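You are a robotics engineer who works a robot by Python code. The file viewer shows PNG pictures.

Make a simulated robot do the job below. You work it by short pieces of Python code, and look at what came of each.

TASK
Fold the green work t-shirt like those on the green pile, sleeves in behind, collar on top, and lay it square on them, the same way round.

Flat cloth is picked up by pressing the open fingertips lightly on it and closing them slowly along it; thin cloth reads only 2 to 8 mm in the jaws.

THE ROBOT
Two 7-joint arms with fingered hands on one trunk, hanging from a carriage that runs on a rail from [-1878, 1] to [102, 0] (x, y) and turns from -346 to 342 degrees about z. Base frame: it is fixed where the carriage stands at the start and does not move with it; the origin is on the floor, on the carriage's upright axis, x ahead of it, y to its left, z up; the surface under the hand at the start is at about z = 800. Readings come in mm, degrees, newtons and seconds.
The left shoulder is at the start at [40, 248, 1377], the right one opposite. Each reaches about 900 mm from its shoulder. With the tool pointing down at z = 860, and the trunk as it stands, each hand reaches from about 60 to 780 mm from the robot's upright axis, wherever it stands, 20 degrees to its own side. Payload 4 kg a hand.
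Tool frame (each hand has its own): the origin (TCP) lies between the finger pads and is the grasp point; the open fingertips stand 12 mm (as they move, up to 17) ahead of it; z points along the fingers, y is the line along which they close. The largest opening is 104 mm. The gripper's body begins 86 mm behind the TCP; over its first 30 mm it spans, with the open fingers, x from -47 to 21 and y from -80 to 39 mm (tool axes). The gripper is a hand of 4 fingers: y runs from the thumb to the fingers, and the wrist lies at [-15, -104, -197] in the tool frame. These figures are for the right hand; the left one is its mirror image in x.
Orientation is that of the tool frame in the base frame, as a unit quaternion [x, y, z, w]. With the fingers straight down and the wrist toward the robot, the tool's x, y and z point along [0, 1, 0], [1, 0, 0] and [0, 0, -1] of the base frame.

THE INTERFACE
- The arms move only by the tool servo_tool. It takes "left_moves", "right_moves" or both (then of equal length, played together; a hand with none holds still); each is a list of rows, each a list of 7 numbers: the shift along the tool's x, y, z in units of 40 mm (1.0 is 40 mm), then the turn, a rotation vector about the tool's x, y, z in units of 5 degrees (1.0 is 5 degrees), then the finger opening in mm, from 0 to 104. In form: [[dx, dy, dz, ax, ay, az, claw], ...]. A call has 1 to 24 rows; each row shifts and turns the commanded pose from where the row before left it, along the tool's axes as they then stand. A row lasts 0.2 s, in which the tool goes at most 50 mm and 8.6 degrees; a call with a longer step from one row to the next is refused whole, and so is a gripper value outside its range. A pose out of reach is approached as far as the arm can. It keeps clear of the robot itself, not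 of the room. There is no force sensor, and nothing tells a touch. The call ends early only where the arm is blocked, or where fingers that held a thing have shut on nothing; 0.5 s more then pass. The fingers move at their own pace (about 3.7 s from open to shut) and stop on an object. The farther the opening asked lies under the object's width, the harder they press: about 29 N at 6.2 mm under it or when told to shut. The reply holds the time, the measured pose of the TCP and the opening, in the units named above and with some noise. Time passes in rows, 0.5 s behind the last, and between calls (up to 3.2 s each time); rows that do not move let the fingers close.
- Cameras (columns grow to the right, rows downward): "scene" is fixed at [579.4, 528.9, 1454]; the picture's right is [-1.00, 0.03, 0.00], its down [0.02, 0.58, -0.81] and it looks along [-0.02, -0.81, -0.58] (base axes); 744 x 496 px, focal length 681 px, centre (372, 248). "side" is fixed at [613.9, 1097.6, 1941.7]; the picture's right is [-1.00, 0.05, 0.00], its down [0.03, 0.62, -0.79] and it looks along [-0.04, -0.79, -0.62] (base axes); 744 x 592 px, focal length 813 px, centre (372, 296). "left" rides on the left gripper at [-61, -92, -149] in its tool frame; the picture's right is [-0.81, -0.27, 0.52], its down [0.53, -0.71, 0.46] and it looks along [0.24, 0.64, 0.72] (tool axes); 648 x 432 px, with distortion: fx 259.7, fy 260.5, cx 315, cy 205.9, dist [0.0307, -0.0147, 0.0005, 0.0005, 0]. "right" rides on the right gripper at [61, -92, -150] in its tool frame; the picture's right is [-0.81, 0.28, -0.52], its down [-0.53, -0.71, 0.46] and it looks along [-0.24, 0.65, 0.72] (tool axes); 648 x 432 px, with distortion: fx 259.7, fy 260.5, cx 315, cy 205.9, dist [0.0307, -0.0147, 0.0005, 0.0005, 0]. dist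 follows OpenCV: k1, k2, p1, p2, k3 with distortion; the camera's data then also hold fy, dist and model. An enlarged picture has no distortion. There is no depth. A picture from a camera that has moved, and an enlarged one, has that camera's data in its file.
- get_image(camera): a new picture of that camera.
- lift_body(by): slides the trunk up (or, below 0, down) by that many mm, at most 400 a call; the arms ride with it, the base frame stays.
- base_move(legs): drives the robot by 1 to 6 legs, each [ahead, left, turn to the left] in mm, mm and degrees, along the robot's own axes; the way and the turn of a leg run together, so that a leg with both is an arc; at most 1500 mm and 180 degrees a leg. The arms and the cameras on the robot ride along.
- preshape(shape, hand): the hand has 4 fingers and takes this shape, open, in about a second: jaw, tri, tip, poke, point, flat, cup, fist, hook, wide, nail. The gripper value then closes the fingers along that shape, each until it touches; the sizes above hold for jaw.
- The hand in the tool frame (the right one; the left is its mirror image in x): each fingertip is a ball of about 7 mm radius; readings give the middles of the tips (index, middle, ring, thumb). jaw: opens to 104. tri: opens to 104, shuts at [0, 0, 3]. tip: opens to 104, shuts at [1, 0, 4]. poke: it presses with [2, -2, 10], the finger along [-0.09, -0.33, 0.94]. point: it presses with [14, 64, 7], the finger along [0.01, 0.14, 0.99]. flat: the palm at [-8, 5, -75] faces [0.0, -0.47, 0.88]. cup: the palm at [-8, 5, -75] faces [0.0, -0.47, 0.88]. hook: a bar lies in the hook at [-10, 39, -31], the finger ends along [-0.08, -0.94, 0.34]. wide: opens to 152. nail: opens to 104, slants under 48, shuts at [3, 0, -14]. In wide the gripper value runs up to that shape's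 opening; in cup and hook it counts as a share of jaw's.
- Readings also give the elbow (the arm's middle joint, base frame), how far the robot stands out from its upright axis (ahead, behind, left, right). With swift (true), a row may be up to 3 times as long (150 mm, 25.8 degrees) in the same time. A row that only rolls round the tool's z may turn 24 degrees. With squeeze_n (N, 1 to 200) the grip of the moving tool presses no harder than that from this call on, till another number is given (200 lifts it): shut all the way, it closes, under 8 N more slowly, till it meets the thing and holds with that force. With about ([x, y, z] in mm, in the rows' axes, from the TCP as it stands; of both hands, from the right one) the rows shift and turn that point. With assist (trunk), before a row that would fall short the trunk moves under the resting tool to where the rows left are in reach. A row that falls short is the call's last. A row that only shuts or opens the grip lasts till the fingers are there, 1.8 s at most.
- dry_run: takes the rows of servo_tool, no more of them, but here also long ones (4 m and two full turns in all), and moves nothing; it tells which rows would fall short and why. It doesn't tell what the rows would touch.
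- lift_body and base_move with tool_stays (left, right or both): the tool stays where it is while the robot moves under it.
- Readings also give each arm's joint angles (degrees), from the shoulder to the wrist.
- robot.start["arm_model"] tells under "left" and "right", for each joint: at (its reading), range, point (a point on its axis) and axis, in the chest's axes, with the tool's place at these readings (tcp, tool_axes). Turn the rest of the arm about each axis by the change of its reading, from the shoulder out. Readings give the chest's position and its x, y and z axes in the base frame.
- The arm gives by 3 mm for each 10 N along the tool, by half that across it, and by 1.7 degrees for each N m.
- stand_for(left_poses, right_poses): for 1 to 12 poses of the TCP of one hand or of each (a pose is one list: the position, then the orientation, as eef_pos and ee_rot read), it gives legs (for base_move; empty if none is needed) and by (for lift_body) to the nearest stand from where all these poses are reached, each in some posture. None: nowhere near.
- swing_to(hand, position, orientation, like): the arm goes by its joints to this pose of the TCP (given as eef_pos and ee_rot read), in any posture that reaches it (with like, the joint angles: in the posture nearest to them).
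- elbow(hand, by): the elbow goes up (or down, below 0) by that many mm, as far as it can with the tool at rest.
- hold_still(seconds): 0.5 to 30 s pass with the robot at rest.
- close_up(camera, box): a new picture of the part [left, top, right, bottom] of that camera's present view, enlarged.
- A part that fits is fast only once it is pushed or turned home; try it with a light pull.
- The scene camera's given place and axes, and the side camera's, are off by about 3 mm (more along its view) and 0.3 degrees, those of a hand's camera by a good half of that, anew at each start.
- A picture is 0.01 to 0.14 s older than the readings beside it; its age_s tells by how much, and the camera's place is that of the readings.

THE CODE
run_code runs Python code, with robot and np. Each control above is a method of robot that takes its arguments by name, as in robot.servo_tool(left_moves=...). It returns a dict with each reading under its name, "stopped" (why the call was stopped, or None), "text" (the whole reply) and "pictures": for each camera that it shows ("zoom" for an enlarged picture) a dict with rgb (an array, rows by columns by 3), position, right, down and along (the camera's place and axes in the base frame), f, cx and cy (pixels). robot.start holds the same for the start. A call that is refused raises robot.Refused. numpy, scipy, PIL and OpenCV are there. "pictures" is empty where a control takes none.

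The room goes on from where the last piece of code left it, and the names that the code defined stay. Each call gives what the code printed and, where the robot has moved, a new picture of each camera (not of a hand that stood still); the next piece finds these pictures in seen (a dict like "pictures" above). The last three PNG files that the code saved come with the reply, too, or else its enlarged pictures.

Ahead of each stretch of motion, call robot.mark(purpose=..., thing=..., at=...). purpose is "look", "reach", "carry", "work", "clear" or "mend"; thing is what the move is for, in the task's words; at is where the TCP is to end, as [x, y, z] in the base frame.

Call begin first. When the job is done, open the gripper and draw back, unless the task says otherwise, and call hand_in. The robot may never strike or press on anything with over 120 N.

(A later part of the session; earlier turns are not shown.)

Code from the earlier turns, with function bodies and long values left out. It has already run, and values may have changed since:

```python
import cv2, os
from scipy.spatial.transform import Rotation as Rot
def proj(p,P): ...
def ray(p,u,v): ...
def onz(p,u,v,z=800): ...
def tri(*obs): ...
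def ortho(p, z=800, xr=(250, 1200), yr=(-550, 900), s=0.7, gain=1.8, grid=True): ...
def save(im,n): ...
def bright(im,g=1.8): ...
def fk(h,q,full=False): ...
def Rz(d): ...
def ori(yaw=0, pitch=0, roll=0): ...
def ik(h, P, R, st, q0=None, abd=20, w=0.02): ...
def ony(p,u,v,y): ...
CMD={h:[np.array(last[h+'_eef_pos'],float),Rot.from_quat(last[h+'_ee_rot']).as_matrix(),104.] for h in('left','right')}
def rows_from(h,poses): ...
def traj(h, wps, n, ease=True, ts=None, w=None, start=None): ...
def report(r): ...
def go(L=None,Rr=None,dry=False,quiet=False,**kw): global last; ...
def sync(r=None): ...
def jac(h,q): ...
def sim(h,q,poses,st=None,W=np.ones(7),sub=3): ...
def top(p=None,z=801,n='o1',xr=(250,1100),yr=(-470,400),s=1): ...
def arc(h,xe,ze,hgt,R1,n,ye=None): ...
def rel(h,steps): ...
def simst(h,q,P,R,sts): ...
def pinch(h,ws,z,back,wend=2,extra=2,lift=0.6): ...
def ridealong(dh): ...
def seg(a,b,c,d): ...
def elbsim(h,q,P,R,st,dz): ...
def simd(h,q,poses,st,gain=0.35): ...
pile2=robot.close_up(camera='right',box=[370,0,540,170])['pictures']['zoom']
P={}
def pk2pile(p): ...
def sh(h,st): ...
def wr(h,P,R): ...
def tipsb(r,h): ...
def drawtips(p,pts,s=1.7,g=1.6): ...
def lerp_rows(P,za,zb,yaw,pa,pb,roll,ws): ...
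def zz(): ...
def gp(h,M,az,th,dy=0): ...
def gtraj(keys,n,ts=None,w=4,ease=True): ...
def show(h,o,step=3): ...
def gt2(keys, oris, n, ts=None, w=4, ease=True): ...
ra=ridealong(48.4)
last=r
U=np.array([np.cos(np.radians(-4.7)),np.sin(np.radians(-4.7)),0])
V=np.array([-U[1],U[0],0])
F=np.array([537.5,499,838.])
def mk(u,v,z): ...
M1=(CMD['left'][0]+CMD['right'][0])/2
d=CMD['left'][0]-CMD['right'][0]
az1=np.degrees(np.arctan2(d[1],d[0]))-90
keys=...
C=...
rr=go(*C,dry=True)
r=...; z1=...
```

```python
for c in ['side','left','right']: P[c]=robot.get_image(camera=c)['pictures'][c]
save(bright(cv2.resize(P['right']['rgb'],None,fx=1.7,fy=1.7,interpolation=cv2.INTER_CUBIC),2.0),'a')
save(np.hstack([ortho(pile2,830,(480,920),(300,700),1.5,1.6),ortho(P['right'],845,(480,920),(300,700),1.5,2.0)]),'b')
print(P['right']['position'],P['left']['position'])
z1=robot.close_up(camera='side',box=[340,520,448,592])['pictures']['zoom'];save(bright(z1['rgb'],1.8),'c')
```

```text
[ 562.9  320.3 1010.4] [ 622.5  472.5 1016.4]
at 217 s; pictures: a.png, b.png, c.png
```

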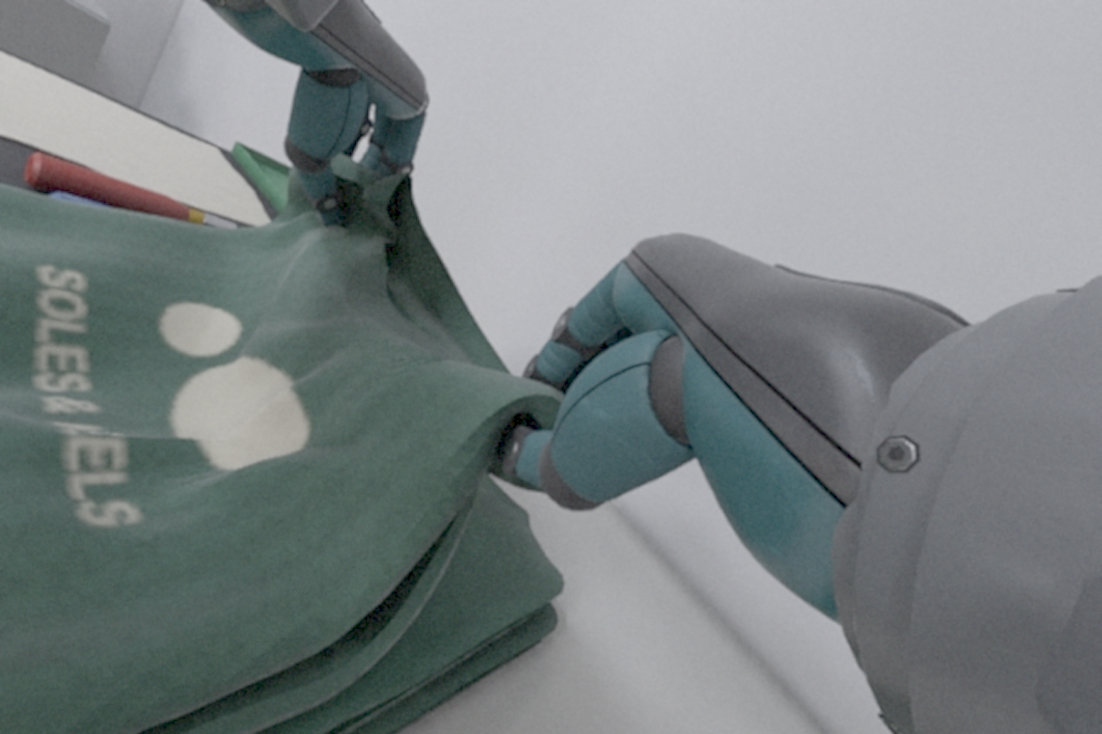

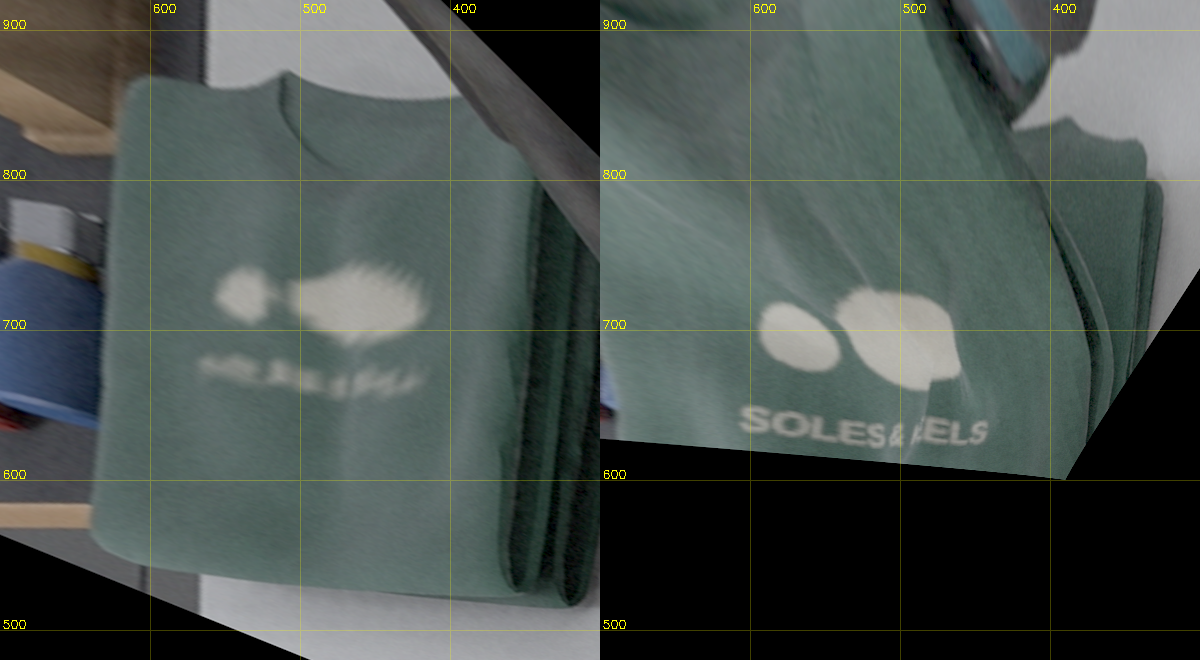

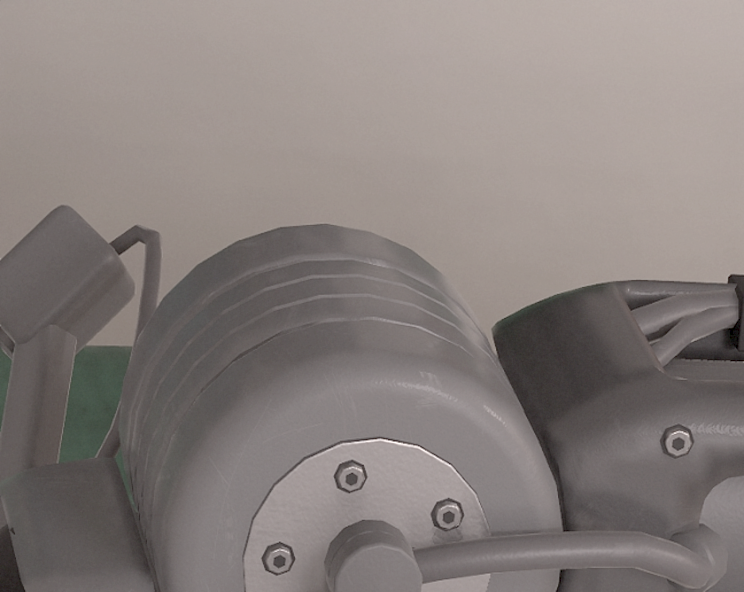

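```python
keys=[[*mk(195,2,100),-4.7],[*mk(242,0,64),-4.7],[*mk(259,0,40),-4.7],[*mk(264,0,22),-4.7]]
C=gt2(keys,{'left':[CMD['left'][1]]+[ori(21,29,3)]*3,'right':[CMD['right'][1]]+[ori(41,32,0)]*3},9)
rr=go(*C,dry=True)
if 'every row' in rr['text']:
    robot.mark(purpose='carry',thing='green work t-shirt onto the green pile',at=C[0][-1][0].tolist())
    r=go(*C)
    z1=robot.close_up(camera='side',box=[160,440,460,592])['pictures']['zoom'];save(bright(z1['rgb'],1.8),'c')
    for c in ['side','left','right']: P[c]=robot.get_image(camera=c)['pictures'][c]
    save(bright(cv2.resize(P['right']['rgb'],None,fx=1.7,fy=1.7,interpolation=cv2.INTER_CUBIC),2.0),'a')
    save(bright(cv2.resize(P['left']['rgb'],None,fx=1.7,fy=1.7,interpolation=cv2.INTER_CUBIC),2.0),'b')
```

```text
left_moves max step 15.6 0.3
right_moves max step 15.6 0.5
every row is in reach
left fingertips at the last pose, as now bent (base frame): [[822.0, 582.0, 862.0], [817.0, 598.0, 863.0], [806.0, 612.0, 864.0], [803.0, 582.0, 855.0]]
right fingertips at the last pose, as now bent (base frame): [[800.0, 383.0, 865.0], [810.0, 371.0, 864.0], [818.0, 355.0, 865.0], [788.0, 370.0, 856.0]]
t 219.5 stopped None chest [98.6, -0.0, 1153.1] [99.1, -2.8, 19.5] out [900.0, 90.0, 410.0, 310.0]
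left [810.3 583.7 862.4] d [1.  0.1 2.2] dR [ 0.3 -0.4 -0.3] w 11.8 elbow [295.1, 427.0, 1027.8] q [62.8, 19.9, -48.6, 35.7, 21.2, -22.2, 29.3]
   tips [[-6.4, 11.9, 3.0], [10.8, 12.9, 3.2], [28.0, 8.1, 0.6], [0.7, -7.7, 1.0]] z [865.3, 866.5, 867.2, 857.8]
right [793.  371.2 860.2] d [1.1 0.  0.3] dR [ 0.  -0.3  0.1] w 12.4 elbow [486.0, -66.1, 1047.9] q [70.6, -4.8, -85.9, 39.9, 8.8, -25.1, 70.9]
   tips [[5.0, 14.1, 3.4], [-10.7, 11.7, 2.2], [-27.3, 9.3, 0.2], [3.7, -4.9, 1.0]] z [864.8, 864.6, 865.1, 856.7]
at 222 s; pictures: scene, right, left, side, c.png, a.png, b.png
```

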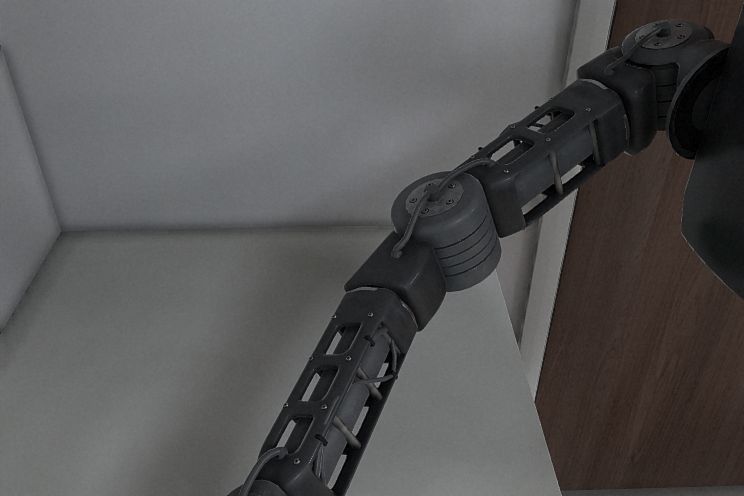

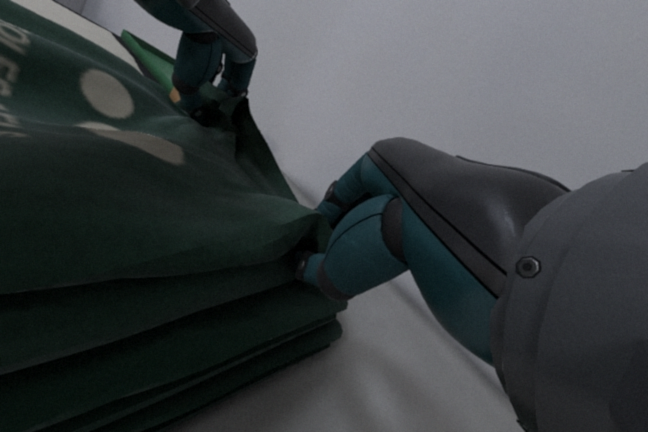

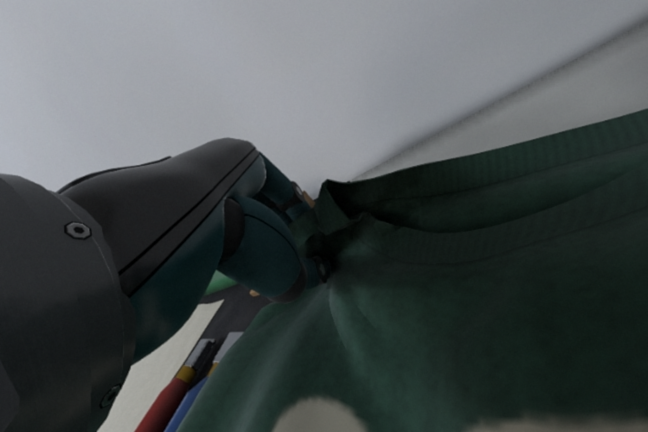

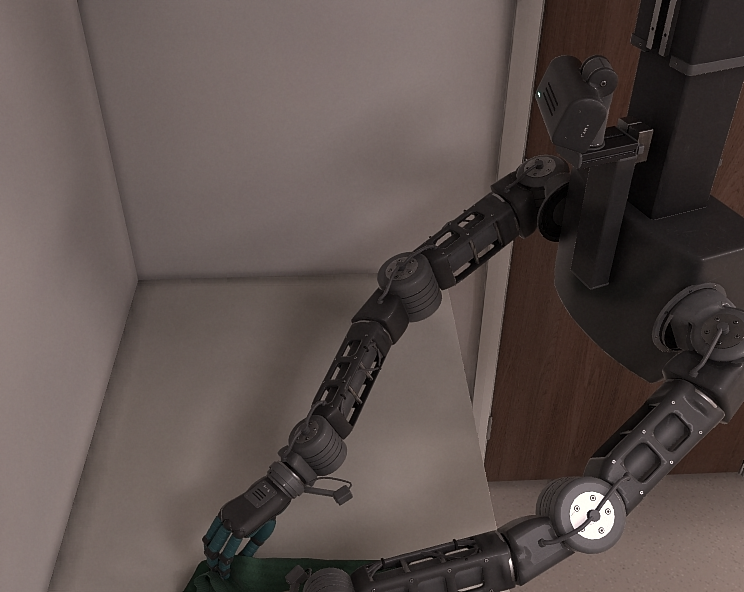

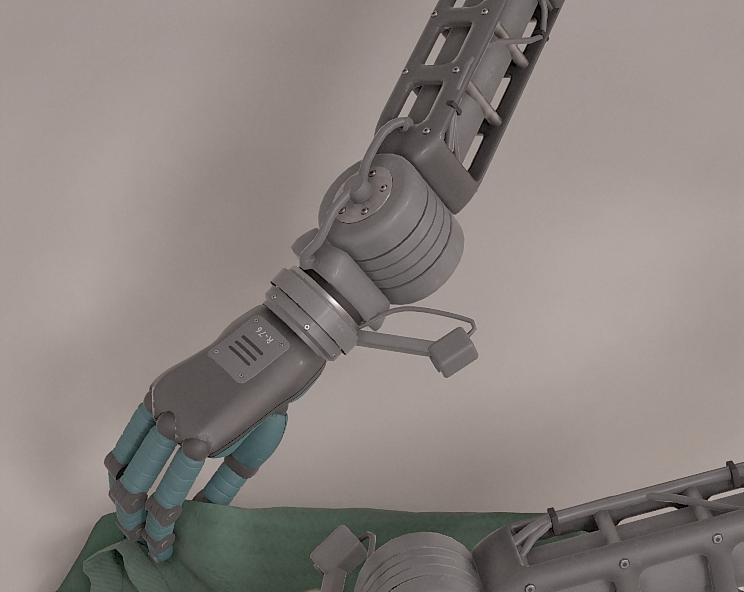

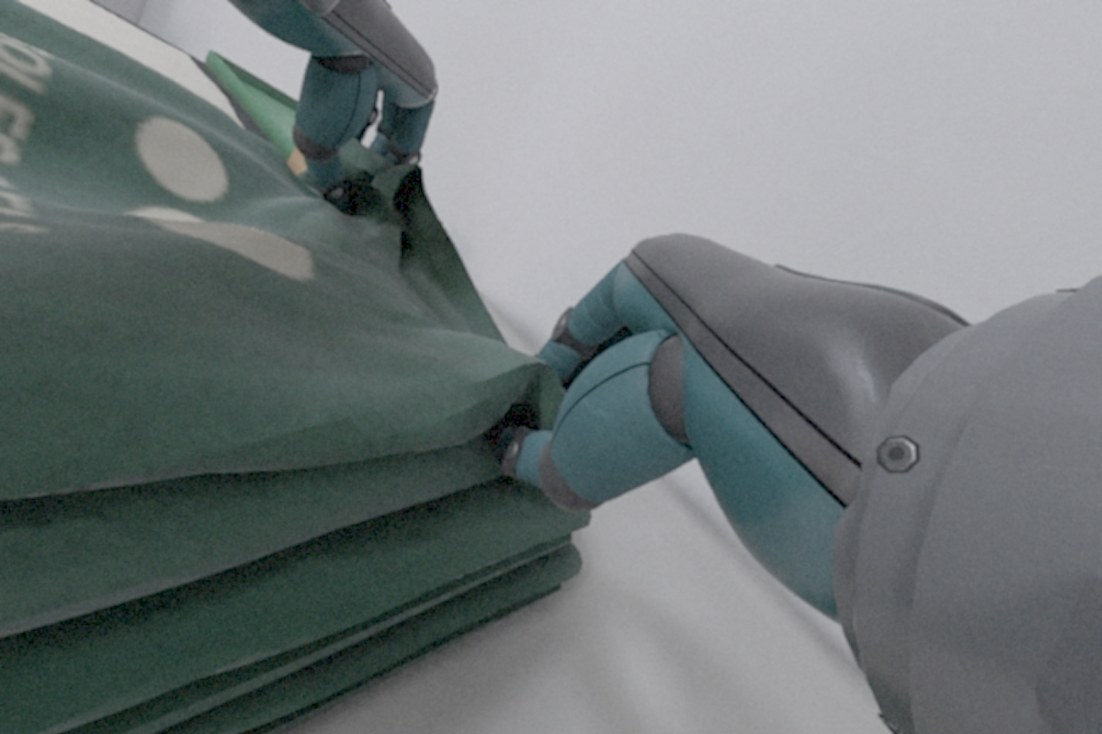

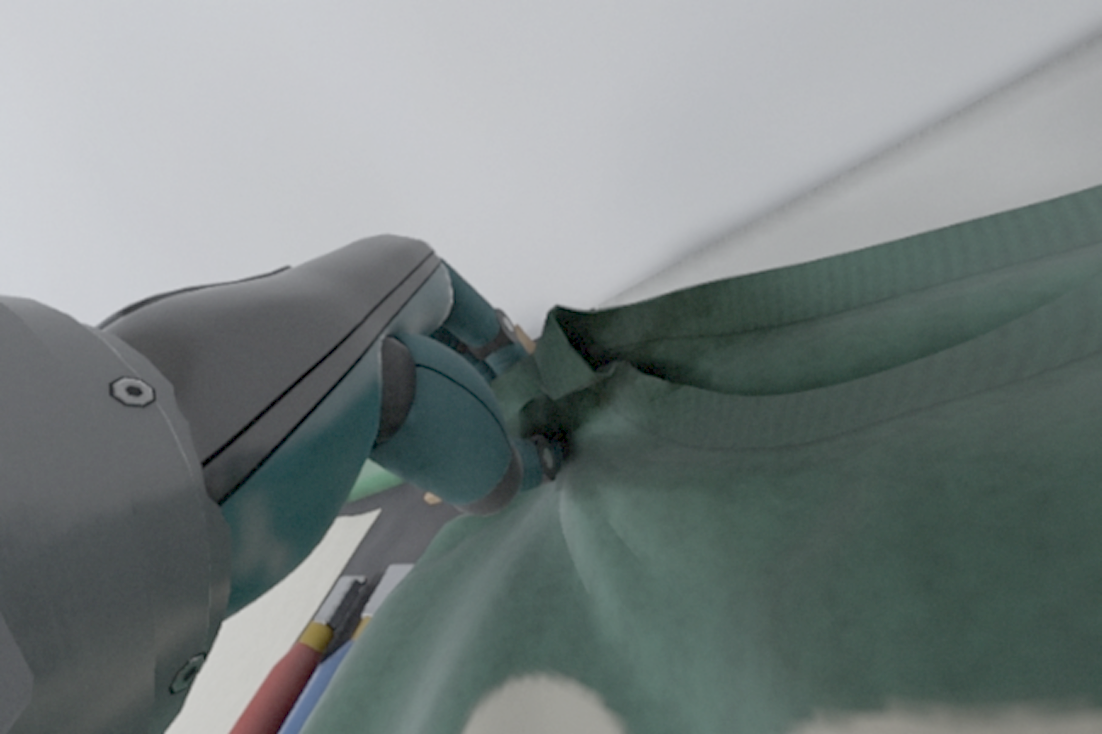

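```python
z1=robot.close_up(camera='side',box=[340,525,440,592])['pictures']['zoom']
im=np.ascontiguousarray(bright(z1['rgb'],2.0))
for p in [(525,360,830),(525,360,810),(525,365,855)]:
    u,v=proj(z1,np.array([p]))[0];cv2.circle(im,(int(u),int(v)),4,(255,0,0),1)
save(im,'c')
Rp=P['right'];Lp=P['left']
for z in (850,860,870,880):
    print(z,'dot R',onz(Rp,182/1.7,158/1.7,z).round(0),'dot far edge R',onz(Rp,222/1.7,178/1.7,z).round(0),'L',onz(Lp,545/1.7,676/1.7,z).round(0))
save(np.hstack([ortho(Lp,865,(560,920),(300,700),1.5,2),ortho(Rp,865,(560,920),(300,700),1.5,2.0)]),'b')
# pile's own far-right top corner from two right-camera views
print(Rp['position'])
```

```text
850 dot R [728. 575. 850.] dot far edge R [743. 568. 850.] L [730. 560. 850.]
860 dot R [717. 546. 860.] dot far edge R [731. 540. 860.] L [726. 550. 860.]
870 dot R [706. 516. 870.] dot far edge R [718. 511. 870.] L [722. 540. 870.]
880 dot R [696. 486. 880.] dot far edge R [706. 482. 880.] L [718. 530. 880.]
[633.6 315.1 937.6]
at 226 s; pictures: c.png, b.png
```

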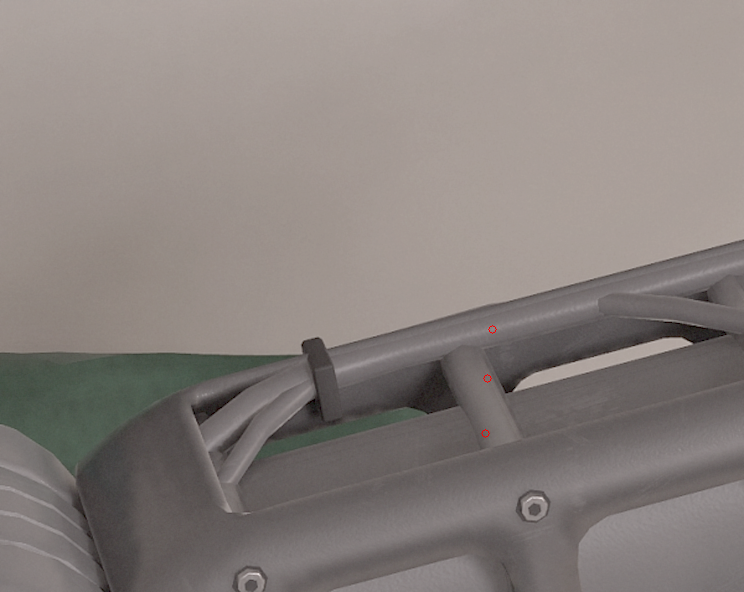

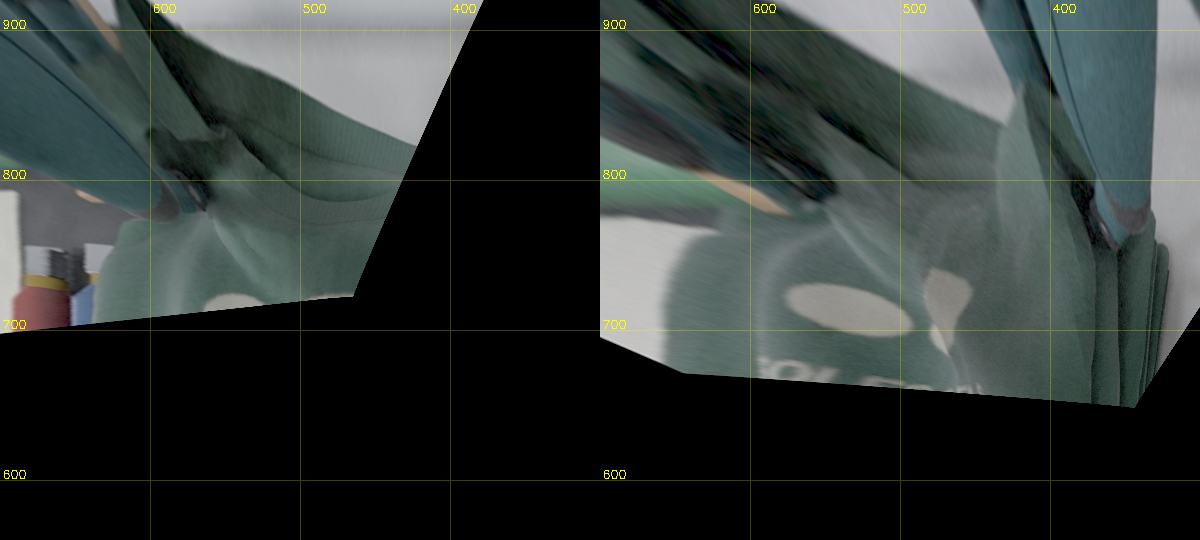

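```python
PL0,RL0,_=CMD['left'];PR0,RR0,_=CMD['right']
ws=[17,22,28,33,39,44,48]
Lt=[(PL0+RL0[:,1]*(w-12)/2,RL0,w) for w in ws];Rt=[(PR0+np.array([0,0,1])*(w-12)*0.1,RR0,w) for w in ws]
def aboutwrist(h,P,R,R1,dz=0):
    o=np.array([15 if h=='left' else -15,-104,-197]);return P+R@o-R1@o+[0,0,dz]
RL1=ori(21,38,3);PL1=aboutwrist('left',Lt[-1][0],RL0,RL1,-10)
PL2=PL1+[-12,-3,55]
Lt+=traj('left',[(PL1,RL1),(PL2,ori(21,30,3))],7,w=48,start=Lt[-1])
Rt+=traj('right',[(Rt[-1][0]+[0,0,30],RR0),(Rt[-1][0]+[-8,-8,80],ori(41,28,0))],7,w=48,start=Rt[-1])
print(PL1,PL2)
rr=go(Lt,Rt,dry=True)
if 'every row' in rr['text']:
    robot.mark(purpose='clear',thing='green work t-shirt',at=PL2.tolist())
    r=go(Lt,Rt)
    for c in ['side','left','right']: P[c]=robot.get_image(camera=c)['pictures'][c]
    save(bright(cv2.resize(P['right']['rgb'],None,fx=1.7,fy=1.7,interpolation=cv2.INTER_CUBIC),2.0),'a')
    save(bright(cv2.resize(P['left']['rgb'],None,fx=1.7,fy=1.7,interpolation=cv2.INTER_CUBIC),2.0),'b')
    z1=robot.close_up(camera='side',box=[160,440,460,592])['pictures']['zoom'];save(bright(z1['rgb'],1.8),'c')
```

```text
[839.76145845 595.25569227 889.59173855] [827.76145845 592.25569227 944.59173855]
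left_moves max step 16.0 3.3
right_moves max step 15.3 1.1
every row is in reach
left fingertips at the last pose, as now bent (base frame): [[841.0, 591.0, 947.0], [836.0, 607.0, 948.0], [824.0, 621.0, 948.0], [822.0, 591.0, 939.0]]
right fingertips at the last pose, as now bent (base frame): [[792.0, 376.0, 947.0], [802.0, 363.0, 947.0], [810.0, 348.0, 948.0], [780.0, 363.0, 940.0]]
t 233.8 stopped None chest [98.5, -0.4, 1152.3] [99.1, -2.8, 19.5] out [930.0, 90.0, 410.0, 310.0]
left [828.  592.4 944.1] d [ 0.2  0.1 -0.5] dR [ 0.2 -0.2  0.2] w 48.4 elbow [308.0, 438.8, 1084.0] q [75.1, 22.1, -66.4, 34.1, 36.0, -25.0, 31.7]
   tips [[-5.6, 31.0, 3.8], [11.1, 30.8, 4.7], [28.1, 30.3, 0.0], [-0.1, -32.1, 2.8]] z [956.2, 956.1, 960.7, 925.5]
right [784.3 362.9 943.5] d [ 0.4 -0.3  0. ] dR [-0.2 -0.4 -0.1] w 47.7 elbow [512.9, -91.0, 1099.0] q [80.3, 1.0, -87.7, 52.7, 29.3, -35.9, 59.3]
   tips [[5.6, 30.6, 3.9], [-11.1, 30.6, 4.6], [-28.2, 30.8, 0.1], [-0.7, -32.5, 3.2]] z [954.5, 954.0, 958.1, 925.3]
at 234 s; pictures: scene, right, left, side, a.png, b.png, c.png
```

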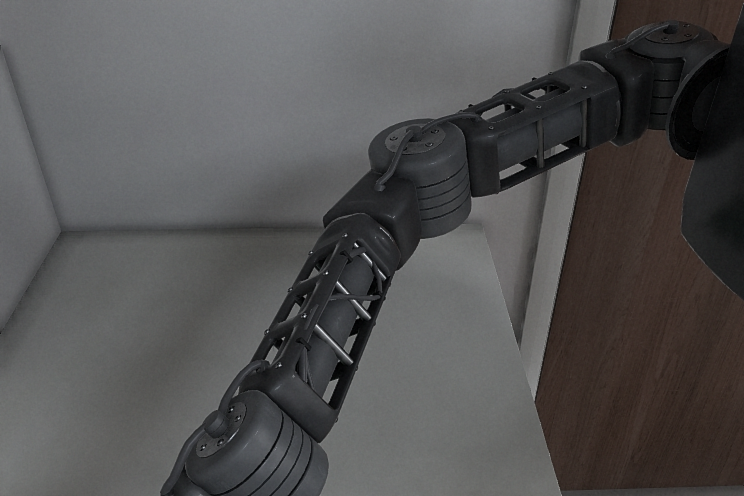

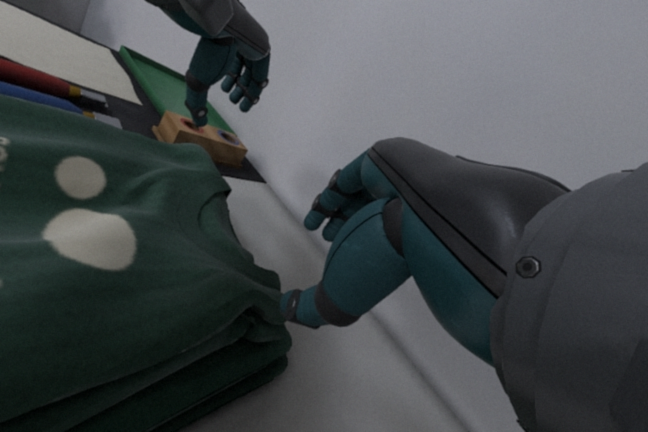

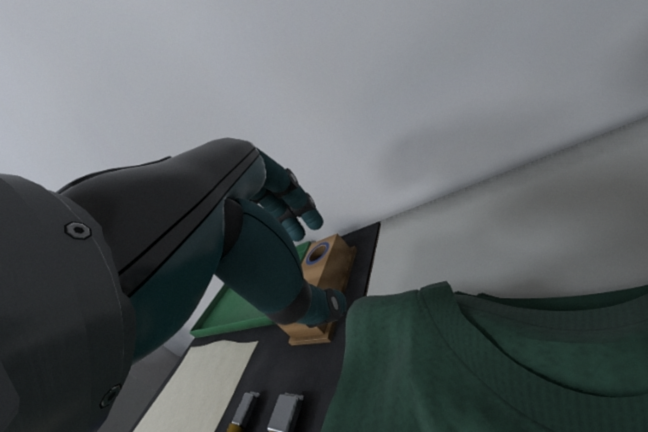

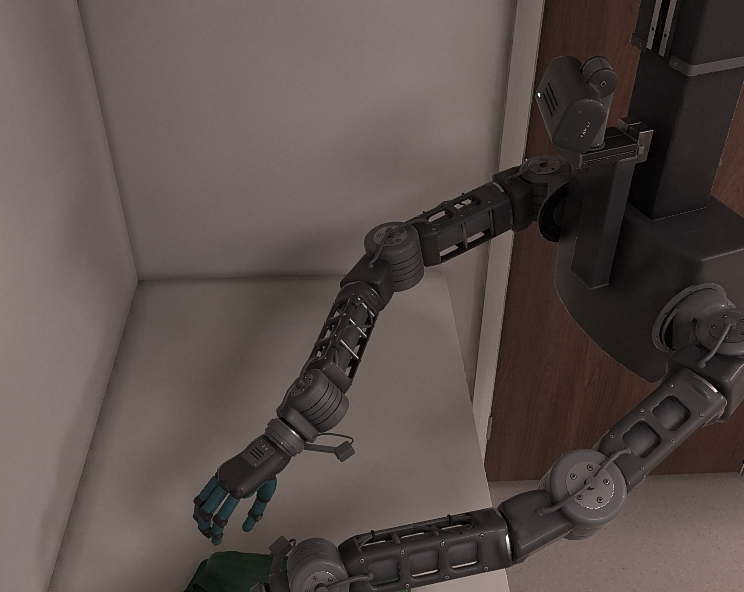

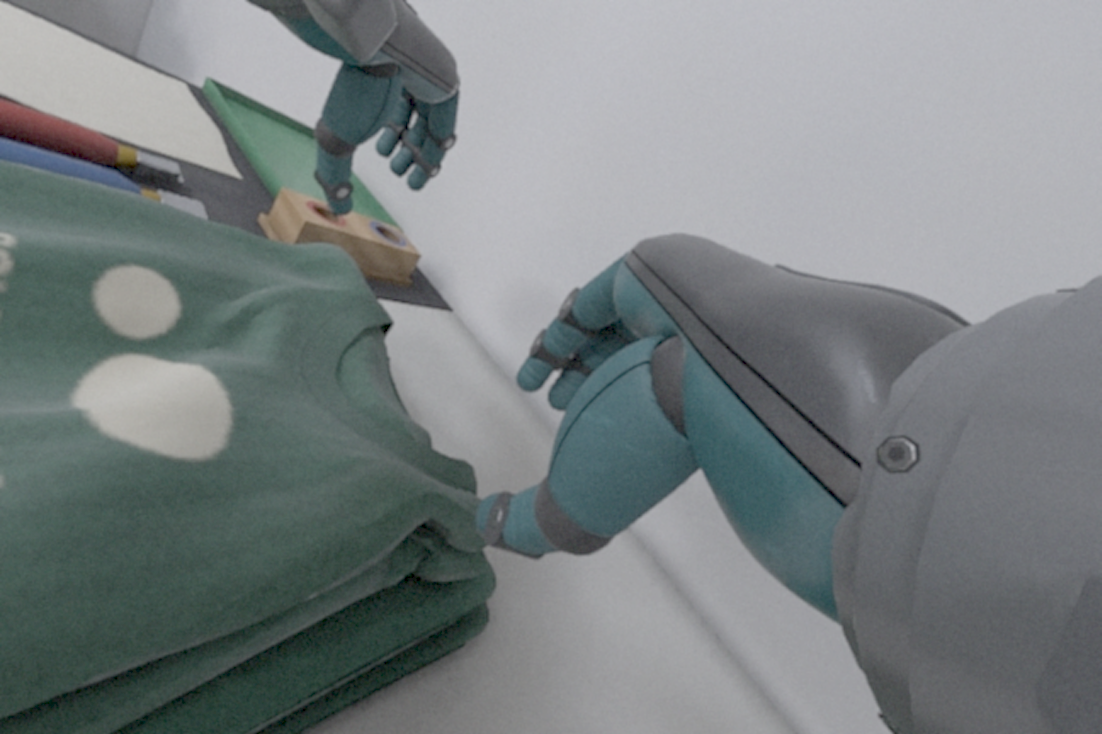

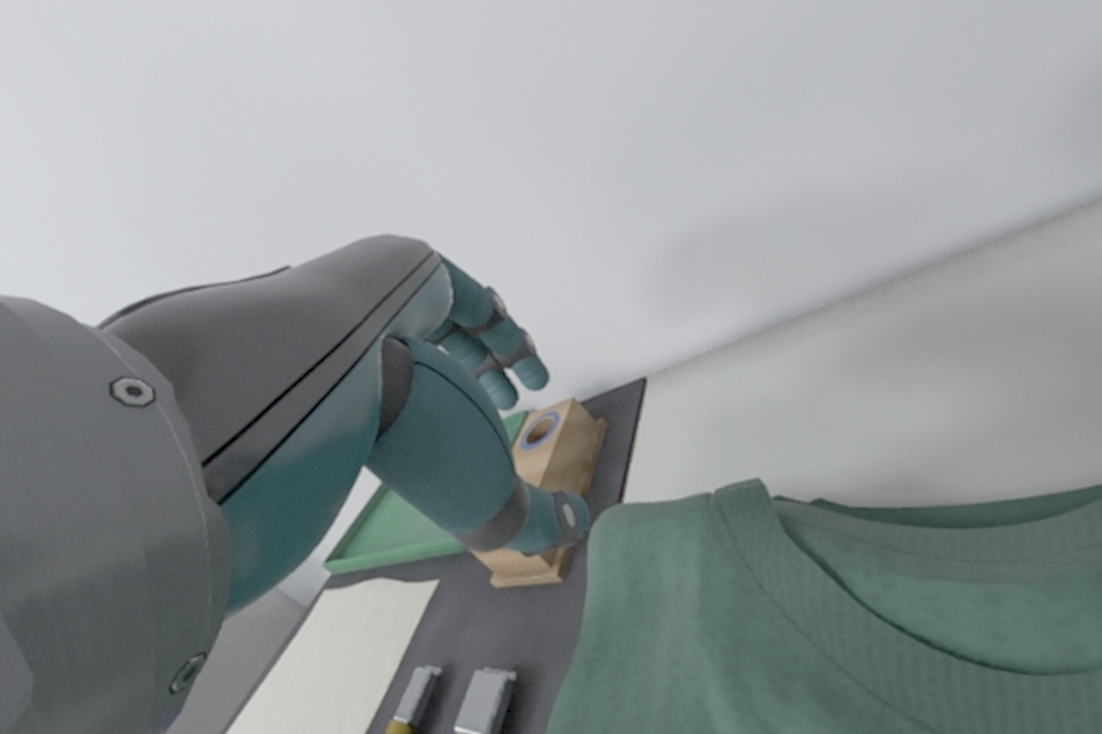

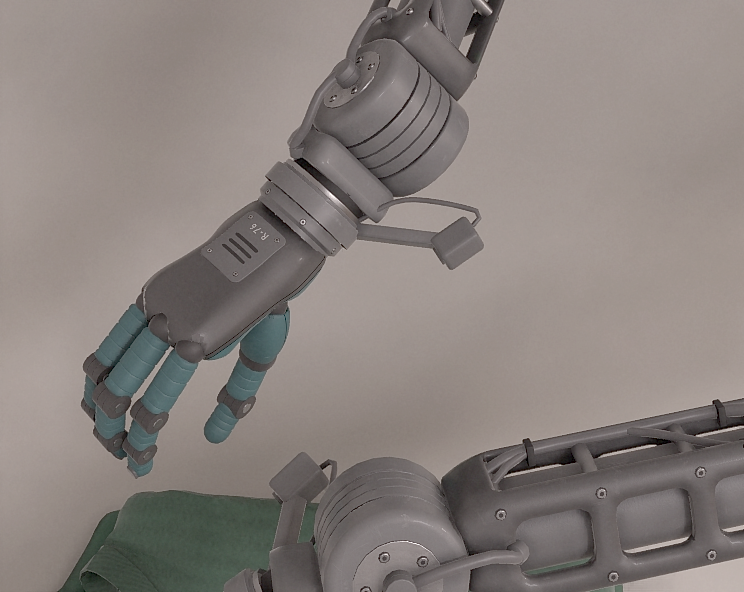

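```python
for c in ['side','left','right']: P[c]=robot.get_image(camera=c)['pictures'][c]
za=robot.close_up(camera='right',box=[150,230,330,390])['pictures']['zoom'];save(bright(za['rgb'],2.2),'a')
zs=robot.close_up(camera='side',box=[170,525,290,592])['pictures']['zoom'];save(bright(zs['rgb'],2.2),'c')
save(np.hstack([ortho(P['left'],855,(620,920),(300,700),1.5,2),ortho(P['right'],855,(620,920),(300,700),1.5,2.0)]),'b')
Rp=P['right'];Lp=P['left']
print('collar tip L',tri((Rp,392/1.7,322/1.7),(Lp,760/1.7,480/1.7)))
print('collar front',tri((Rp,338/1.7,372/1.7),(Lp,1000/1.7,668/1.7)))
print('shoulder L',tri((Rp,340/1.7,246/1.7),(Lp,605/1.7,508/1.7)))
print(Rp['position'],Lp['position'],za['rgb'].shape,zs['rgb'].shape)
print(CMD['left'][0],CMD['right'][0],last['time'])
```

```text
collar tip L (array([863.37657717, 540.66856869, 861.94173225]), [np.float64(3.9), np.float64(3.9)])
collar front (array([789.51018347, 484.7410001 , 862.52948611]), [np.float64(4.0), np.float64(4.0)])
shoulder L (array([843.8416465 , 608.68738243, 881.44095566]), [np.float64(1.6), np.float64(1.6)])
[ 629.   311.  1031.8] [ 709.8  473.1 1023.4] (436, 648, 3) (592, 744, 3)
[827.76145845 592.25569227 944.59173855] [783.88009859 363.15677398 943.45      ] 233.8
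at 234 s; pictures: a.png, c.png, b.png
```

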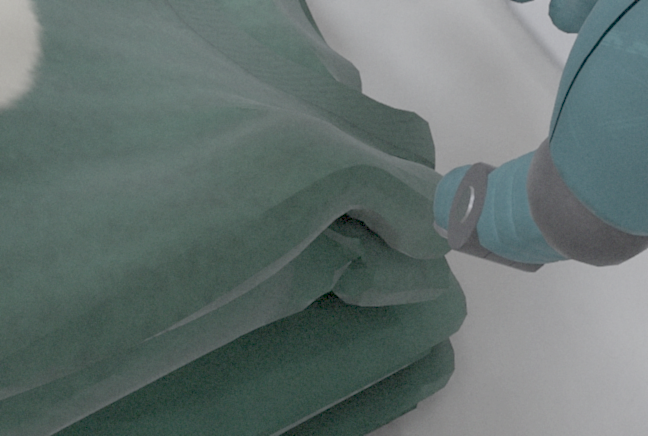

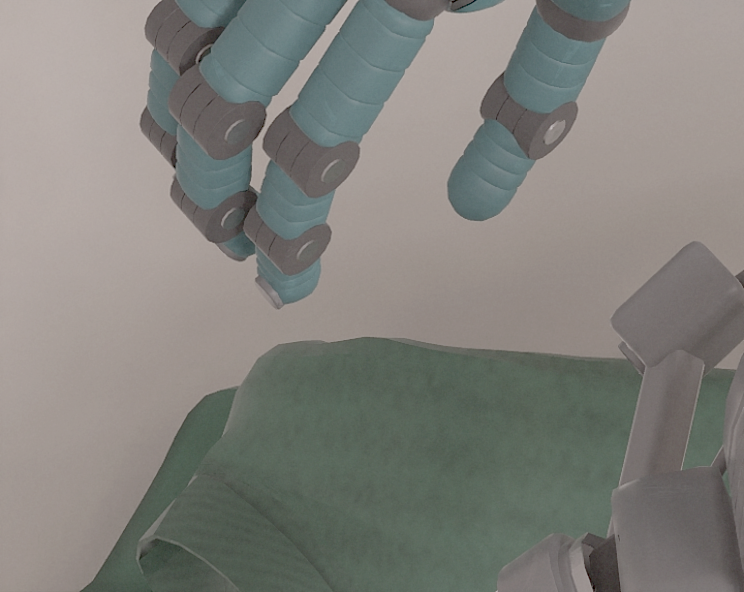

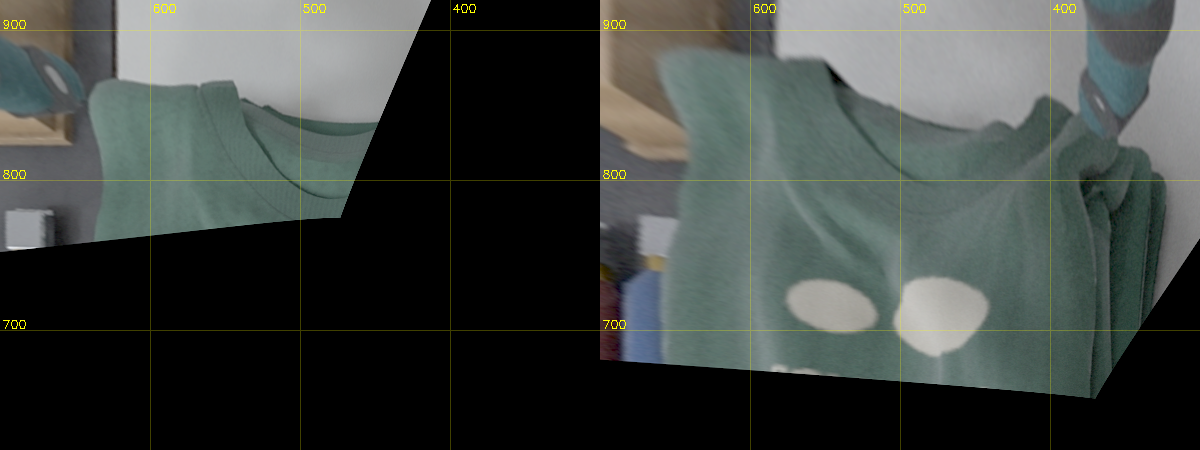

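```python
zb=robot.close_up(camera='right',box=[110,110,260,220])['pictures']['zoom'];save(bright(zb['rgb'],2.2),'a')
zc=robot.close_up(camera='left',box=[310,250,550,432])['pictures']['zoom'];save(bright(zc['rgb'],2.2),'b')
# right ruck: silhouettes seen by side camera and right camera
print('arch',tri((zs,375,338),(za,350,208)))
print('corner',tri((zs,275,346),(za,430,255)))
print('collar tip R',tri((zs,138,548),(za,420,115)))
print('pile corner',tri((zs,205,396),(za,462,300)))
st3=(98.4,19.5,1152.5)
for P_,R_ in [((835,362,858),ori(45,35,0)),((835,362,858),ori(45,25,0)),((825,362,858),ori(45,30,0))]: print('R',np.linalg.norm(sh('right',st3)-wr('right',P_,R_)).round(0))
for P_,R_ in [((835,600,862),ori(25,35,0)),((845,603,862),ori(25,35,0)),((825,600,862),ori(25,30,0))]: print('L',np.linalg.norm(sh('left',st3)-wr('left',P_,R_)).round(0))
```

```text
arch (array([784.02230824, 367.97880972, 881.93576161]), [np.float64(9.0), np.float64(9.0)])
corner (array([815.39755985, 352.53408931, 862.77478388]), [np.float64(4.7), np.float64(4.7)])
collar tip R (array([845.46265599, 403.05011128, 863.24024474]), [np.float64(0.2), np.float64(0.2)])
pile corner (array([840.2480008 , 342.56781738, 835.29700714]), [np.float64(0.2), np.float64(0.2)])
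R 679.0
R 690.0
R 676.0
L 686.0
L 696.0
L 682.0
at 234 s; pictures: a.png, b.png
```

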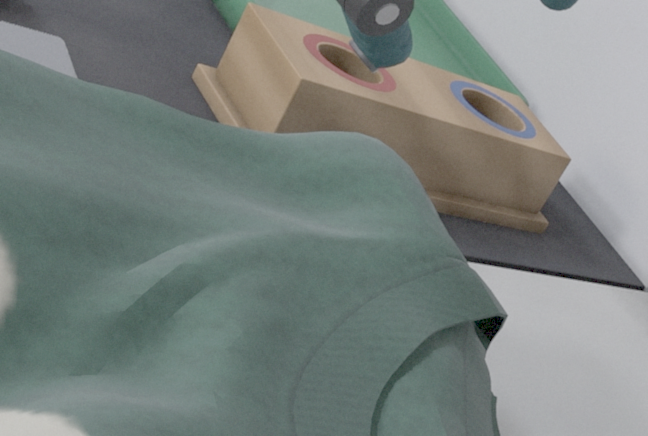

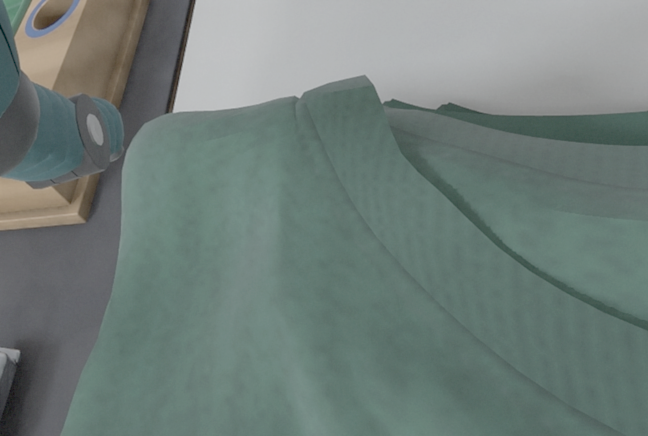

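```python
def camat(h,P_,R_):
    p=dict(P[h]);Rn=Rot.from_quat(last[h+'_ee_rot']).as_matrix();Pn=np.array(last[h+'_eef_pos']);T=R_@Rn.T
    p['position']=np.array(P_)+T@(np.array(p['position'])-Pn)
    for k in('right','down','along'):p[k]=T@np.array(p[k])
    return p
cor=np.array([(525,360,835),(550,638,850),(868,612,850),(843,342,835)])
for P_,R_ in [((600,250,1030),ori(60,15,0)),((620,240,1020),ori(55,10,0)),((620,230,1000),ori(45,10,0)),((600,240,1020),ori(40,10,0))]:
    p=camat('right',P_,R_);print(P_,p['position'].round(0),proj(p,cor).round(0).tolist())
    print('   ',simd('right',last['right_joint angles'],traj('right',[(P_,R_)],10),st3)[-1])
```

```text
(600, 250, 1030) [ 483.  171. 1151.] [[139.0, 258.0], [173.0, 119.0], [313.0, 174.0], [339.0, 275.0]]
    (array([ 91.4,  28.4, -85.3, 104.9,  57.7, -54.4,  46.3]), array([ 544., -240., 1162.]), array([ 537.,  111., 1193.]), 0.0)
(620, 240, 1020) [ 503.  180. 1151.] [[120.0, 239.0], [147.0, 85.0], [305.0, 142.0], [333.0, 247.0]]
    (array([ 91.3,  26.9, -84.9, 100.7,  60.3, -59.6,  46. ]), array([ 545., -232., 1162.]), array([ 554.,  119., 1196.]), 0.0)
(620, 230, 1000) [ 494.  192. 1131.] [[95.0, 236.0], [91.0, 58.0], [278.0, 114.0], [321.0, 219.0]]
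    (array([ 88.5,  26.3, -84.8, 103.7,  51. , -66.8,  58.5]), array([ 545., -229., 1147.]), array([ 534.,  122., 1176.]), 0.0)
(600, 240, 1020) [ 471.  213. 1151.] [[108.0, 259.0], [78.0, 75.0], [268.0, 116.0], [317.0, 219.0]]
    (array([ 89.3,  22.5, -82.7, 104.6,  49.4, -74.8,  64.8]), array([ 545., -207., 1153.]), array([ 505.,  140., 1196.]), 0.0)
at 234 s; pictures: none, as the robot has not moved
```

```python
Rt=traj('right',[((595,210,1020),ori(52,9,0))],10,w=48)
rr=go(None,Rt,dry=True)
if 'every row' in rr['text']:
    robot.mark(purpose='clear',thing='green work t-shirt',at=[595,210,1020])
    r=go(None,Rt)
    P['right']=robot.get_image(camera='right')['pictures']['right'];R5=P['right']
    za=robot.close_up(camera='right',box=[60,30,370,290])['pictures']['zoom'];save(bright(za['rgb'],2.0),'a');Z5=za
    save(np.hstack([ortho(za,838,(480,920),(300,700),1.5,2),ortho(za,860,(480,920),(300,700),1.5,2.0)]),'b')
```

```text
right_moves max step 33.8 2.9
every row is in reach
right fingertips at the last pose, as now bent (base frame): [[610.0, 239.0, 1021.0], [624.0, 228.0, 1021.0], [637.0, 217.0, 1025.0], [577.0, 186.0, 1012.0]]
t 236.1 stopped None chest [98.8, -0.3, 1151.2] [99.1, -2.8, 19.5] out [930.0, 90.0, 410.0, 450.0]
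left [828.2 592.6 943.6] d [ 0.4  0.3 -1. ] dR [ 0.2 -0.2  0.2] w 48.4 elbow [309.0, 439.2, 1084.2] q [75.2, 22.1, -66.3, 34.0, 36.2, -24.9, 31.4]
   tips [[-5.6, 31.0, 3.8], [11.1, 30.8, 4.7], [28.1, 30.3, 0.0], [-0.1, -32.1, 2.8]] z [955.7, 955.6, 960.2, 925.0]
right [ 596.   210.1 1020.3] d [1.  0.1 0.3] dR [-0.  -0.3  0.2] w 47.7 elbow [543.0, -255.1, 1158.2] q [90.6, 30.7, -83.4, 109.1, 57.9, -65.2, 51.7]
   tips [[5.6, 30.6, 3.9], [-11.1, 30.6, 4.6], [-28.2, 30.8, 0.1], [-0.7, -32.5, 3.2]] z [1021.3, 1020.7, 1025.2, 1012.0]
at 236 s; pictures: scene, right, side, a.png, b.png
```

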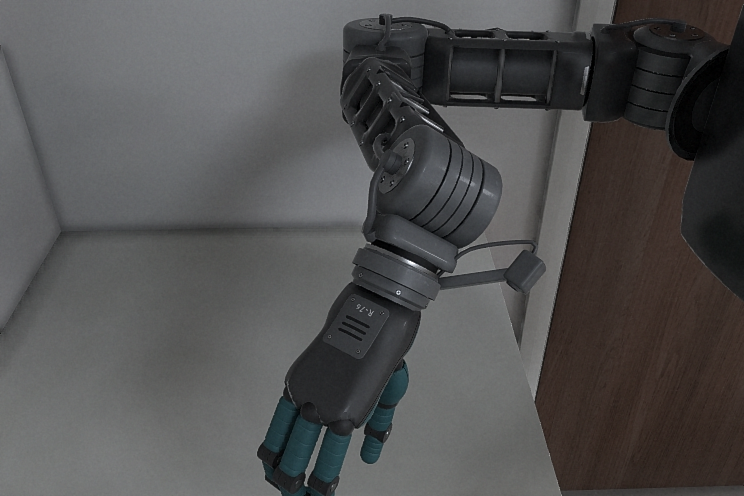

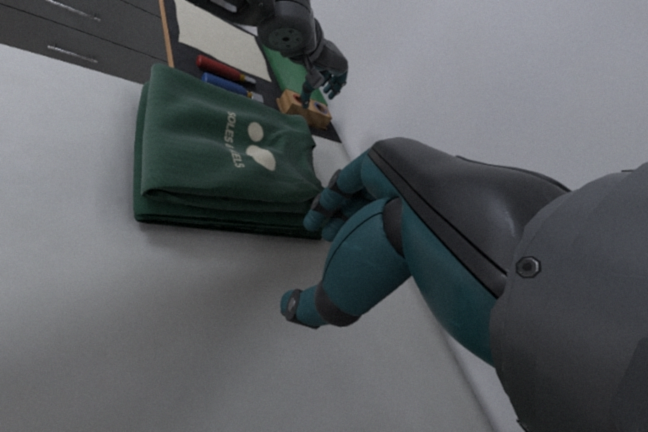

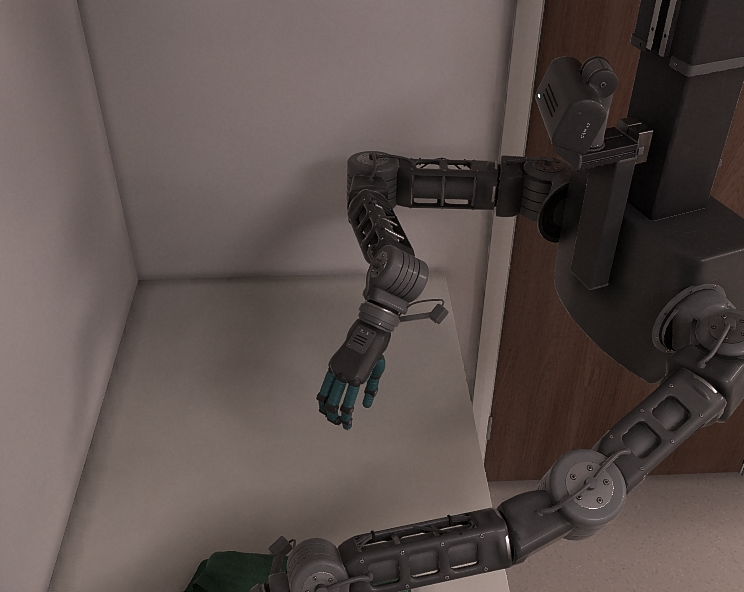

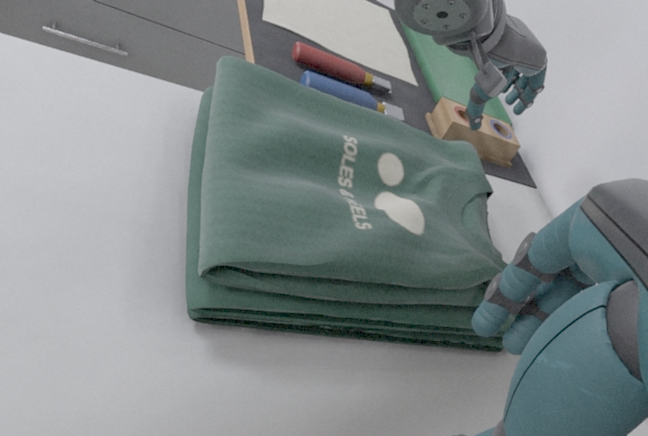

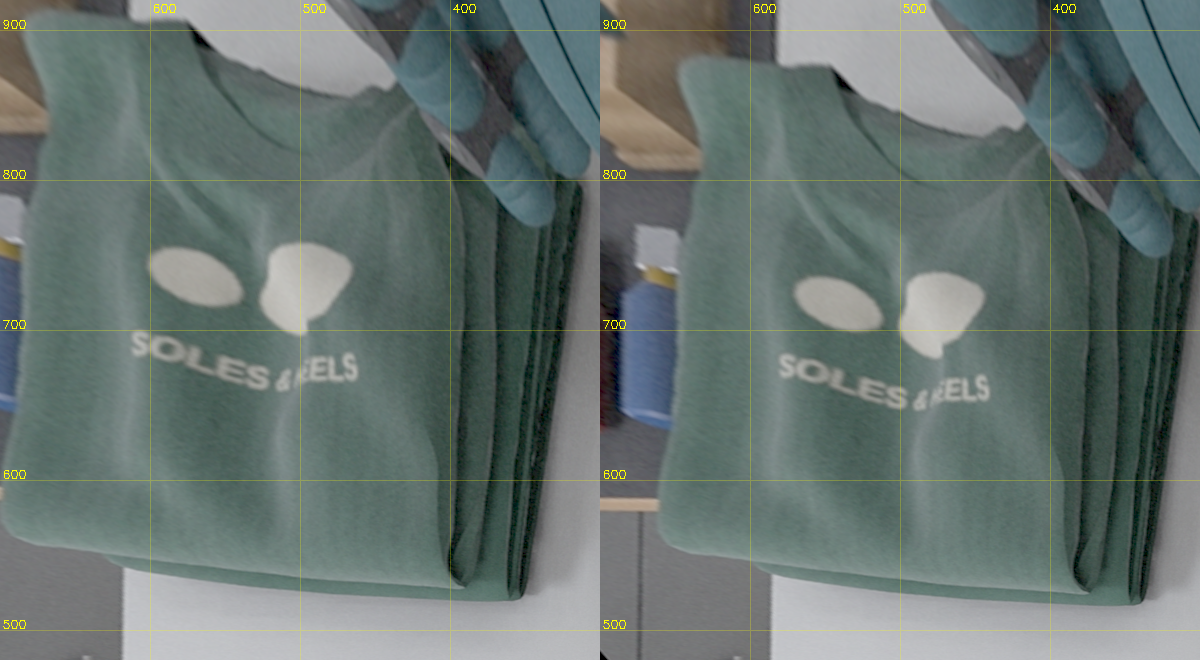

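```python
st4=(98.4,-9,1151)
sts=[(98.4,h,1151) for h in np.linspace(19.5,-9,8)]
oR=simst('right',last['right_joint angles'],CMD['right'][0],CMD['right'][1],sts);oL=simst('left',last['left_joint angles'],CMD['left'][0],CMD['left'][1],sts)
for o in oR[::2]+oR[-1:]:print('R',o)
print('L',oL[-1])
print(simd('left',oL[-1][0],traj('left',[((838,600,862),ori(8,4,0))],8),st4)[-1])
if min(o[1][1] for o in oR)>-300:
    robot.mark(purpose='reach',thing='green work t-shirt (smooth its corners)',at=CMD['left'][0].tolist())
    r=robot.base_move(legs=[[0,0,-28.5]],tool_stays='both');last=r;report(r);sync()
```

```text
R (array([ 90.6,  30.9, -83.3, 109.3,  58. , -65.3,  52. ]), array([ 543., -255., 1158.]), array([ 524.,   95., 1198.]), 0.0)
R (array([ 90.7,  20.2, -83.6, 101.6,  59.9, -62.4,  47.3]), array([ 512., -255., 1159.]), array([ 524.,   95., 1198.]), 0.0)
R (array([ 90.8,   9.8, -83.7,  93.9,  62.3, -59.6,  41.9]), array([ 478., -252., 1159.]), array([ 524.,   95., 1198.]), 0.0)
R (array([ 90.8,  -0.4, -83.6,  86. ,  65.3, -57.1,  35.8]), array([ 443., -246., 1159.]), array([ 524.,   95., 1198.]), 0.0)
R (array([ 90.7,  -5.5, -83.4,  82. ,  67. , -55.9,  32.4]), array([ 425., -241., 1159.]), array([ 524.,   95., 1198.]), 0.0)
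L (array([ 52.4,  80. , -59.5,  79. ,  26.4, -32.8,  64.2]), array([ 300.,  538., 1113.]), array([ 649.,  529., 1064.]), 0.0)
(array([ 65.4,  60.5, -61.3,  38.7,  83.9, -44.5, -10.2]), array([ 390.,  478., 1088.]), array([ 719.,  598., 1051.]), 0.0)
t 240.7 stopped None chest [98.6, -0.2, 1152.3] [96.4, -0.3, -9.1] out [670.0, 90.0, 750.0, 310.0]
left [827.6 593.7 943.9] d [-0.2  1.4 -0.7] dR [ 0.2 -0.  -0.2] w 48.4 elbow [300.0, 537.9, 1115.0] q [52.8, 80.1, -60.3, 78.7, 26.1, -32.2, 64.6]
   tips [[-5.6, 31.0, 3.8], [11.1, 30.8, 4.7], [28.1, 30.3, 0.0], [-0.1, -32.1, 2.8]] z [955.9, 955.8, 960.5, 925.4]
right [ 595.3  210.8 1019.8] d [ 0.3  0.8 -0.2] dR [-0.2 -0.   0.2] w 47.7 elbow [425.1, -240.0, 1157.0] q [90.3, -5.7, -83.2, 81.8, 66.7, -56.1, 31.9]
   tips [[5.6, 30.6, 3.9], [-11.1, 30.6, 4.6], [-28.2, 30.8, 0.1], [-0.7, -32.5, 3.2]] z [1020.7, 1020.0, 1024.5, 1011.6]
at 241 s; pictures: scene, side
```

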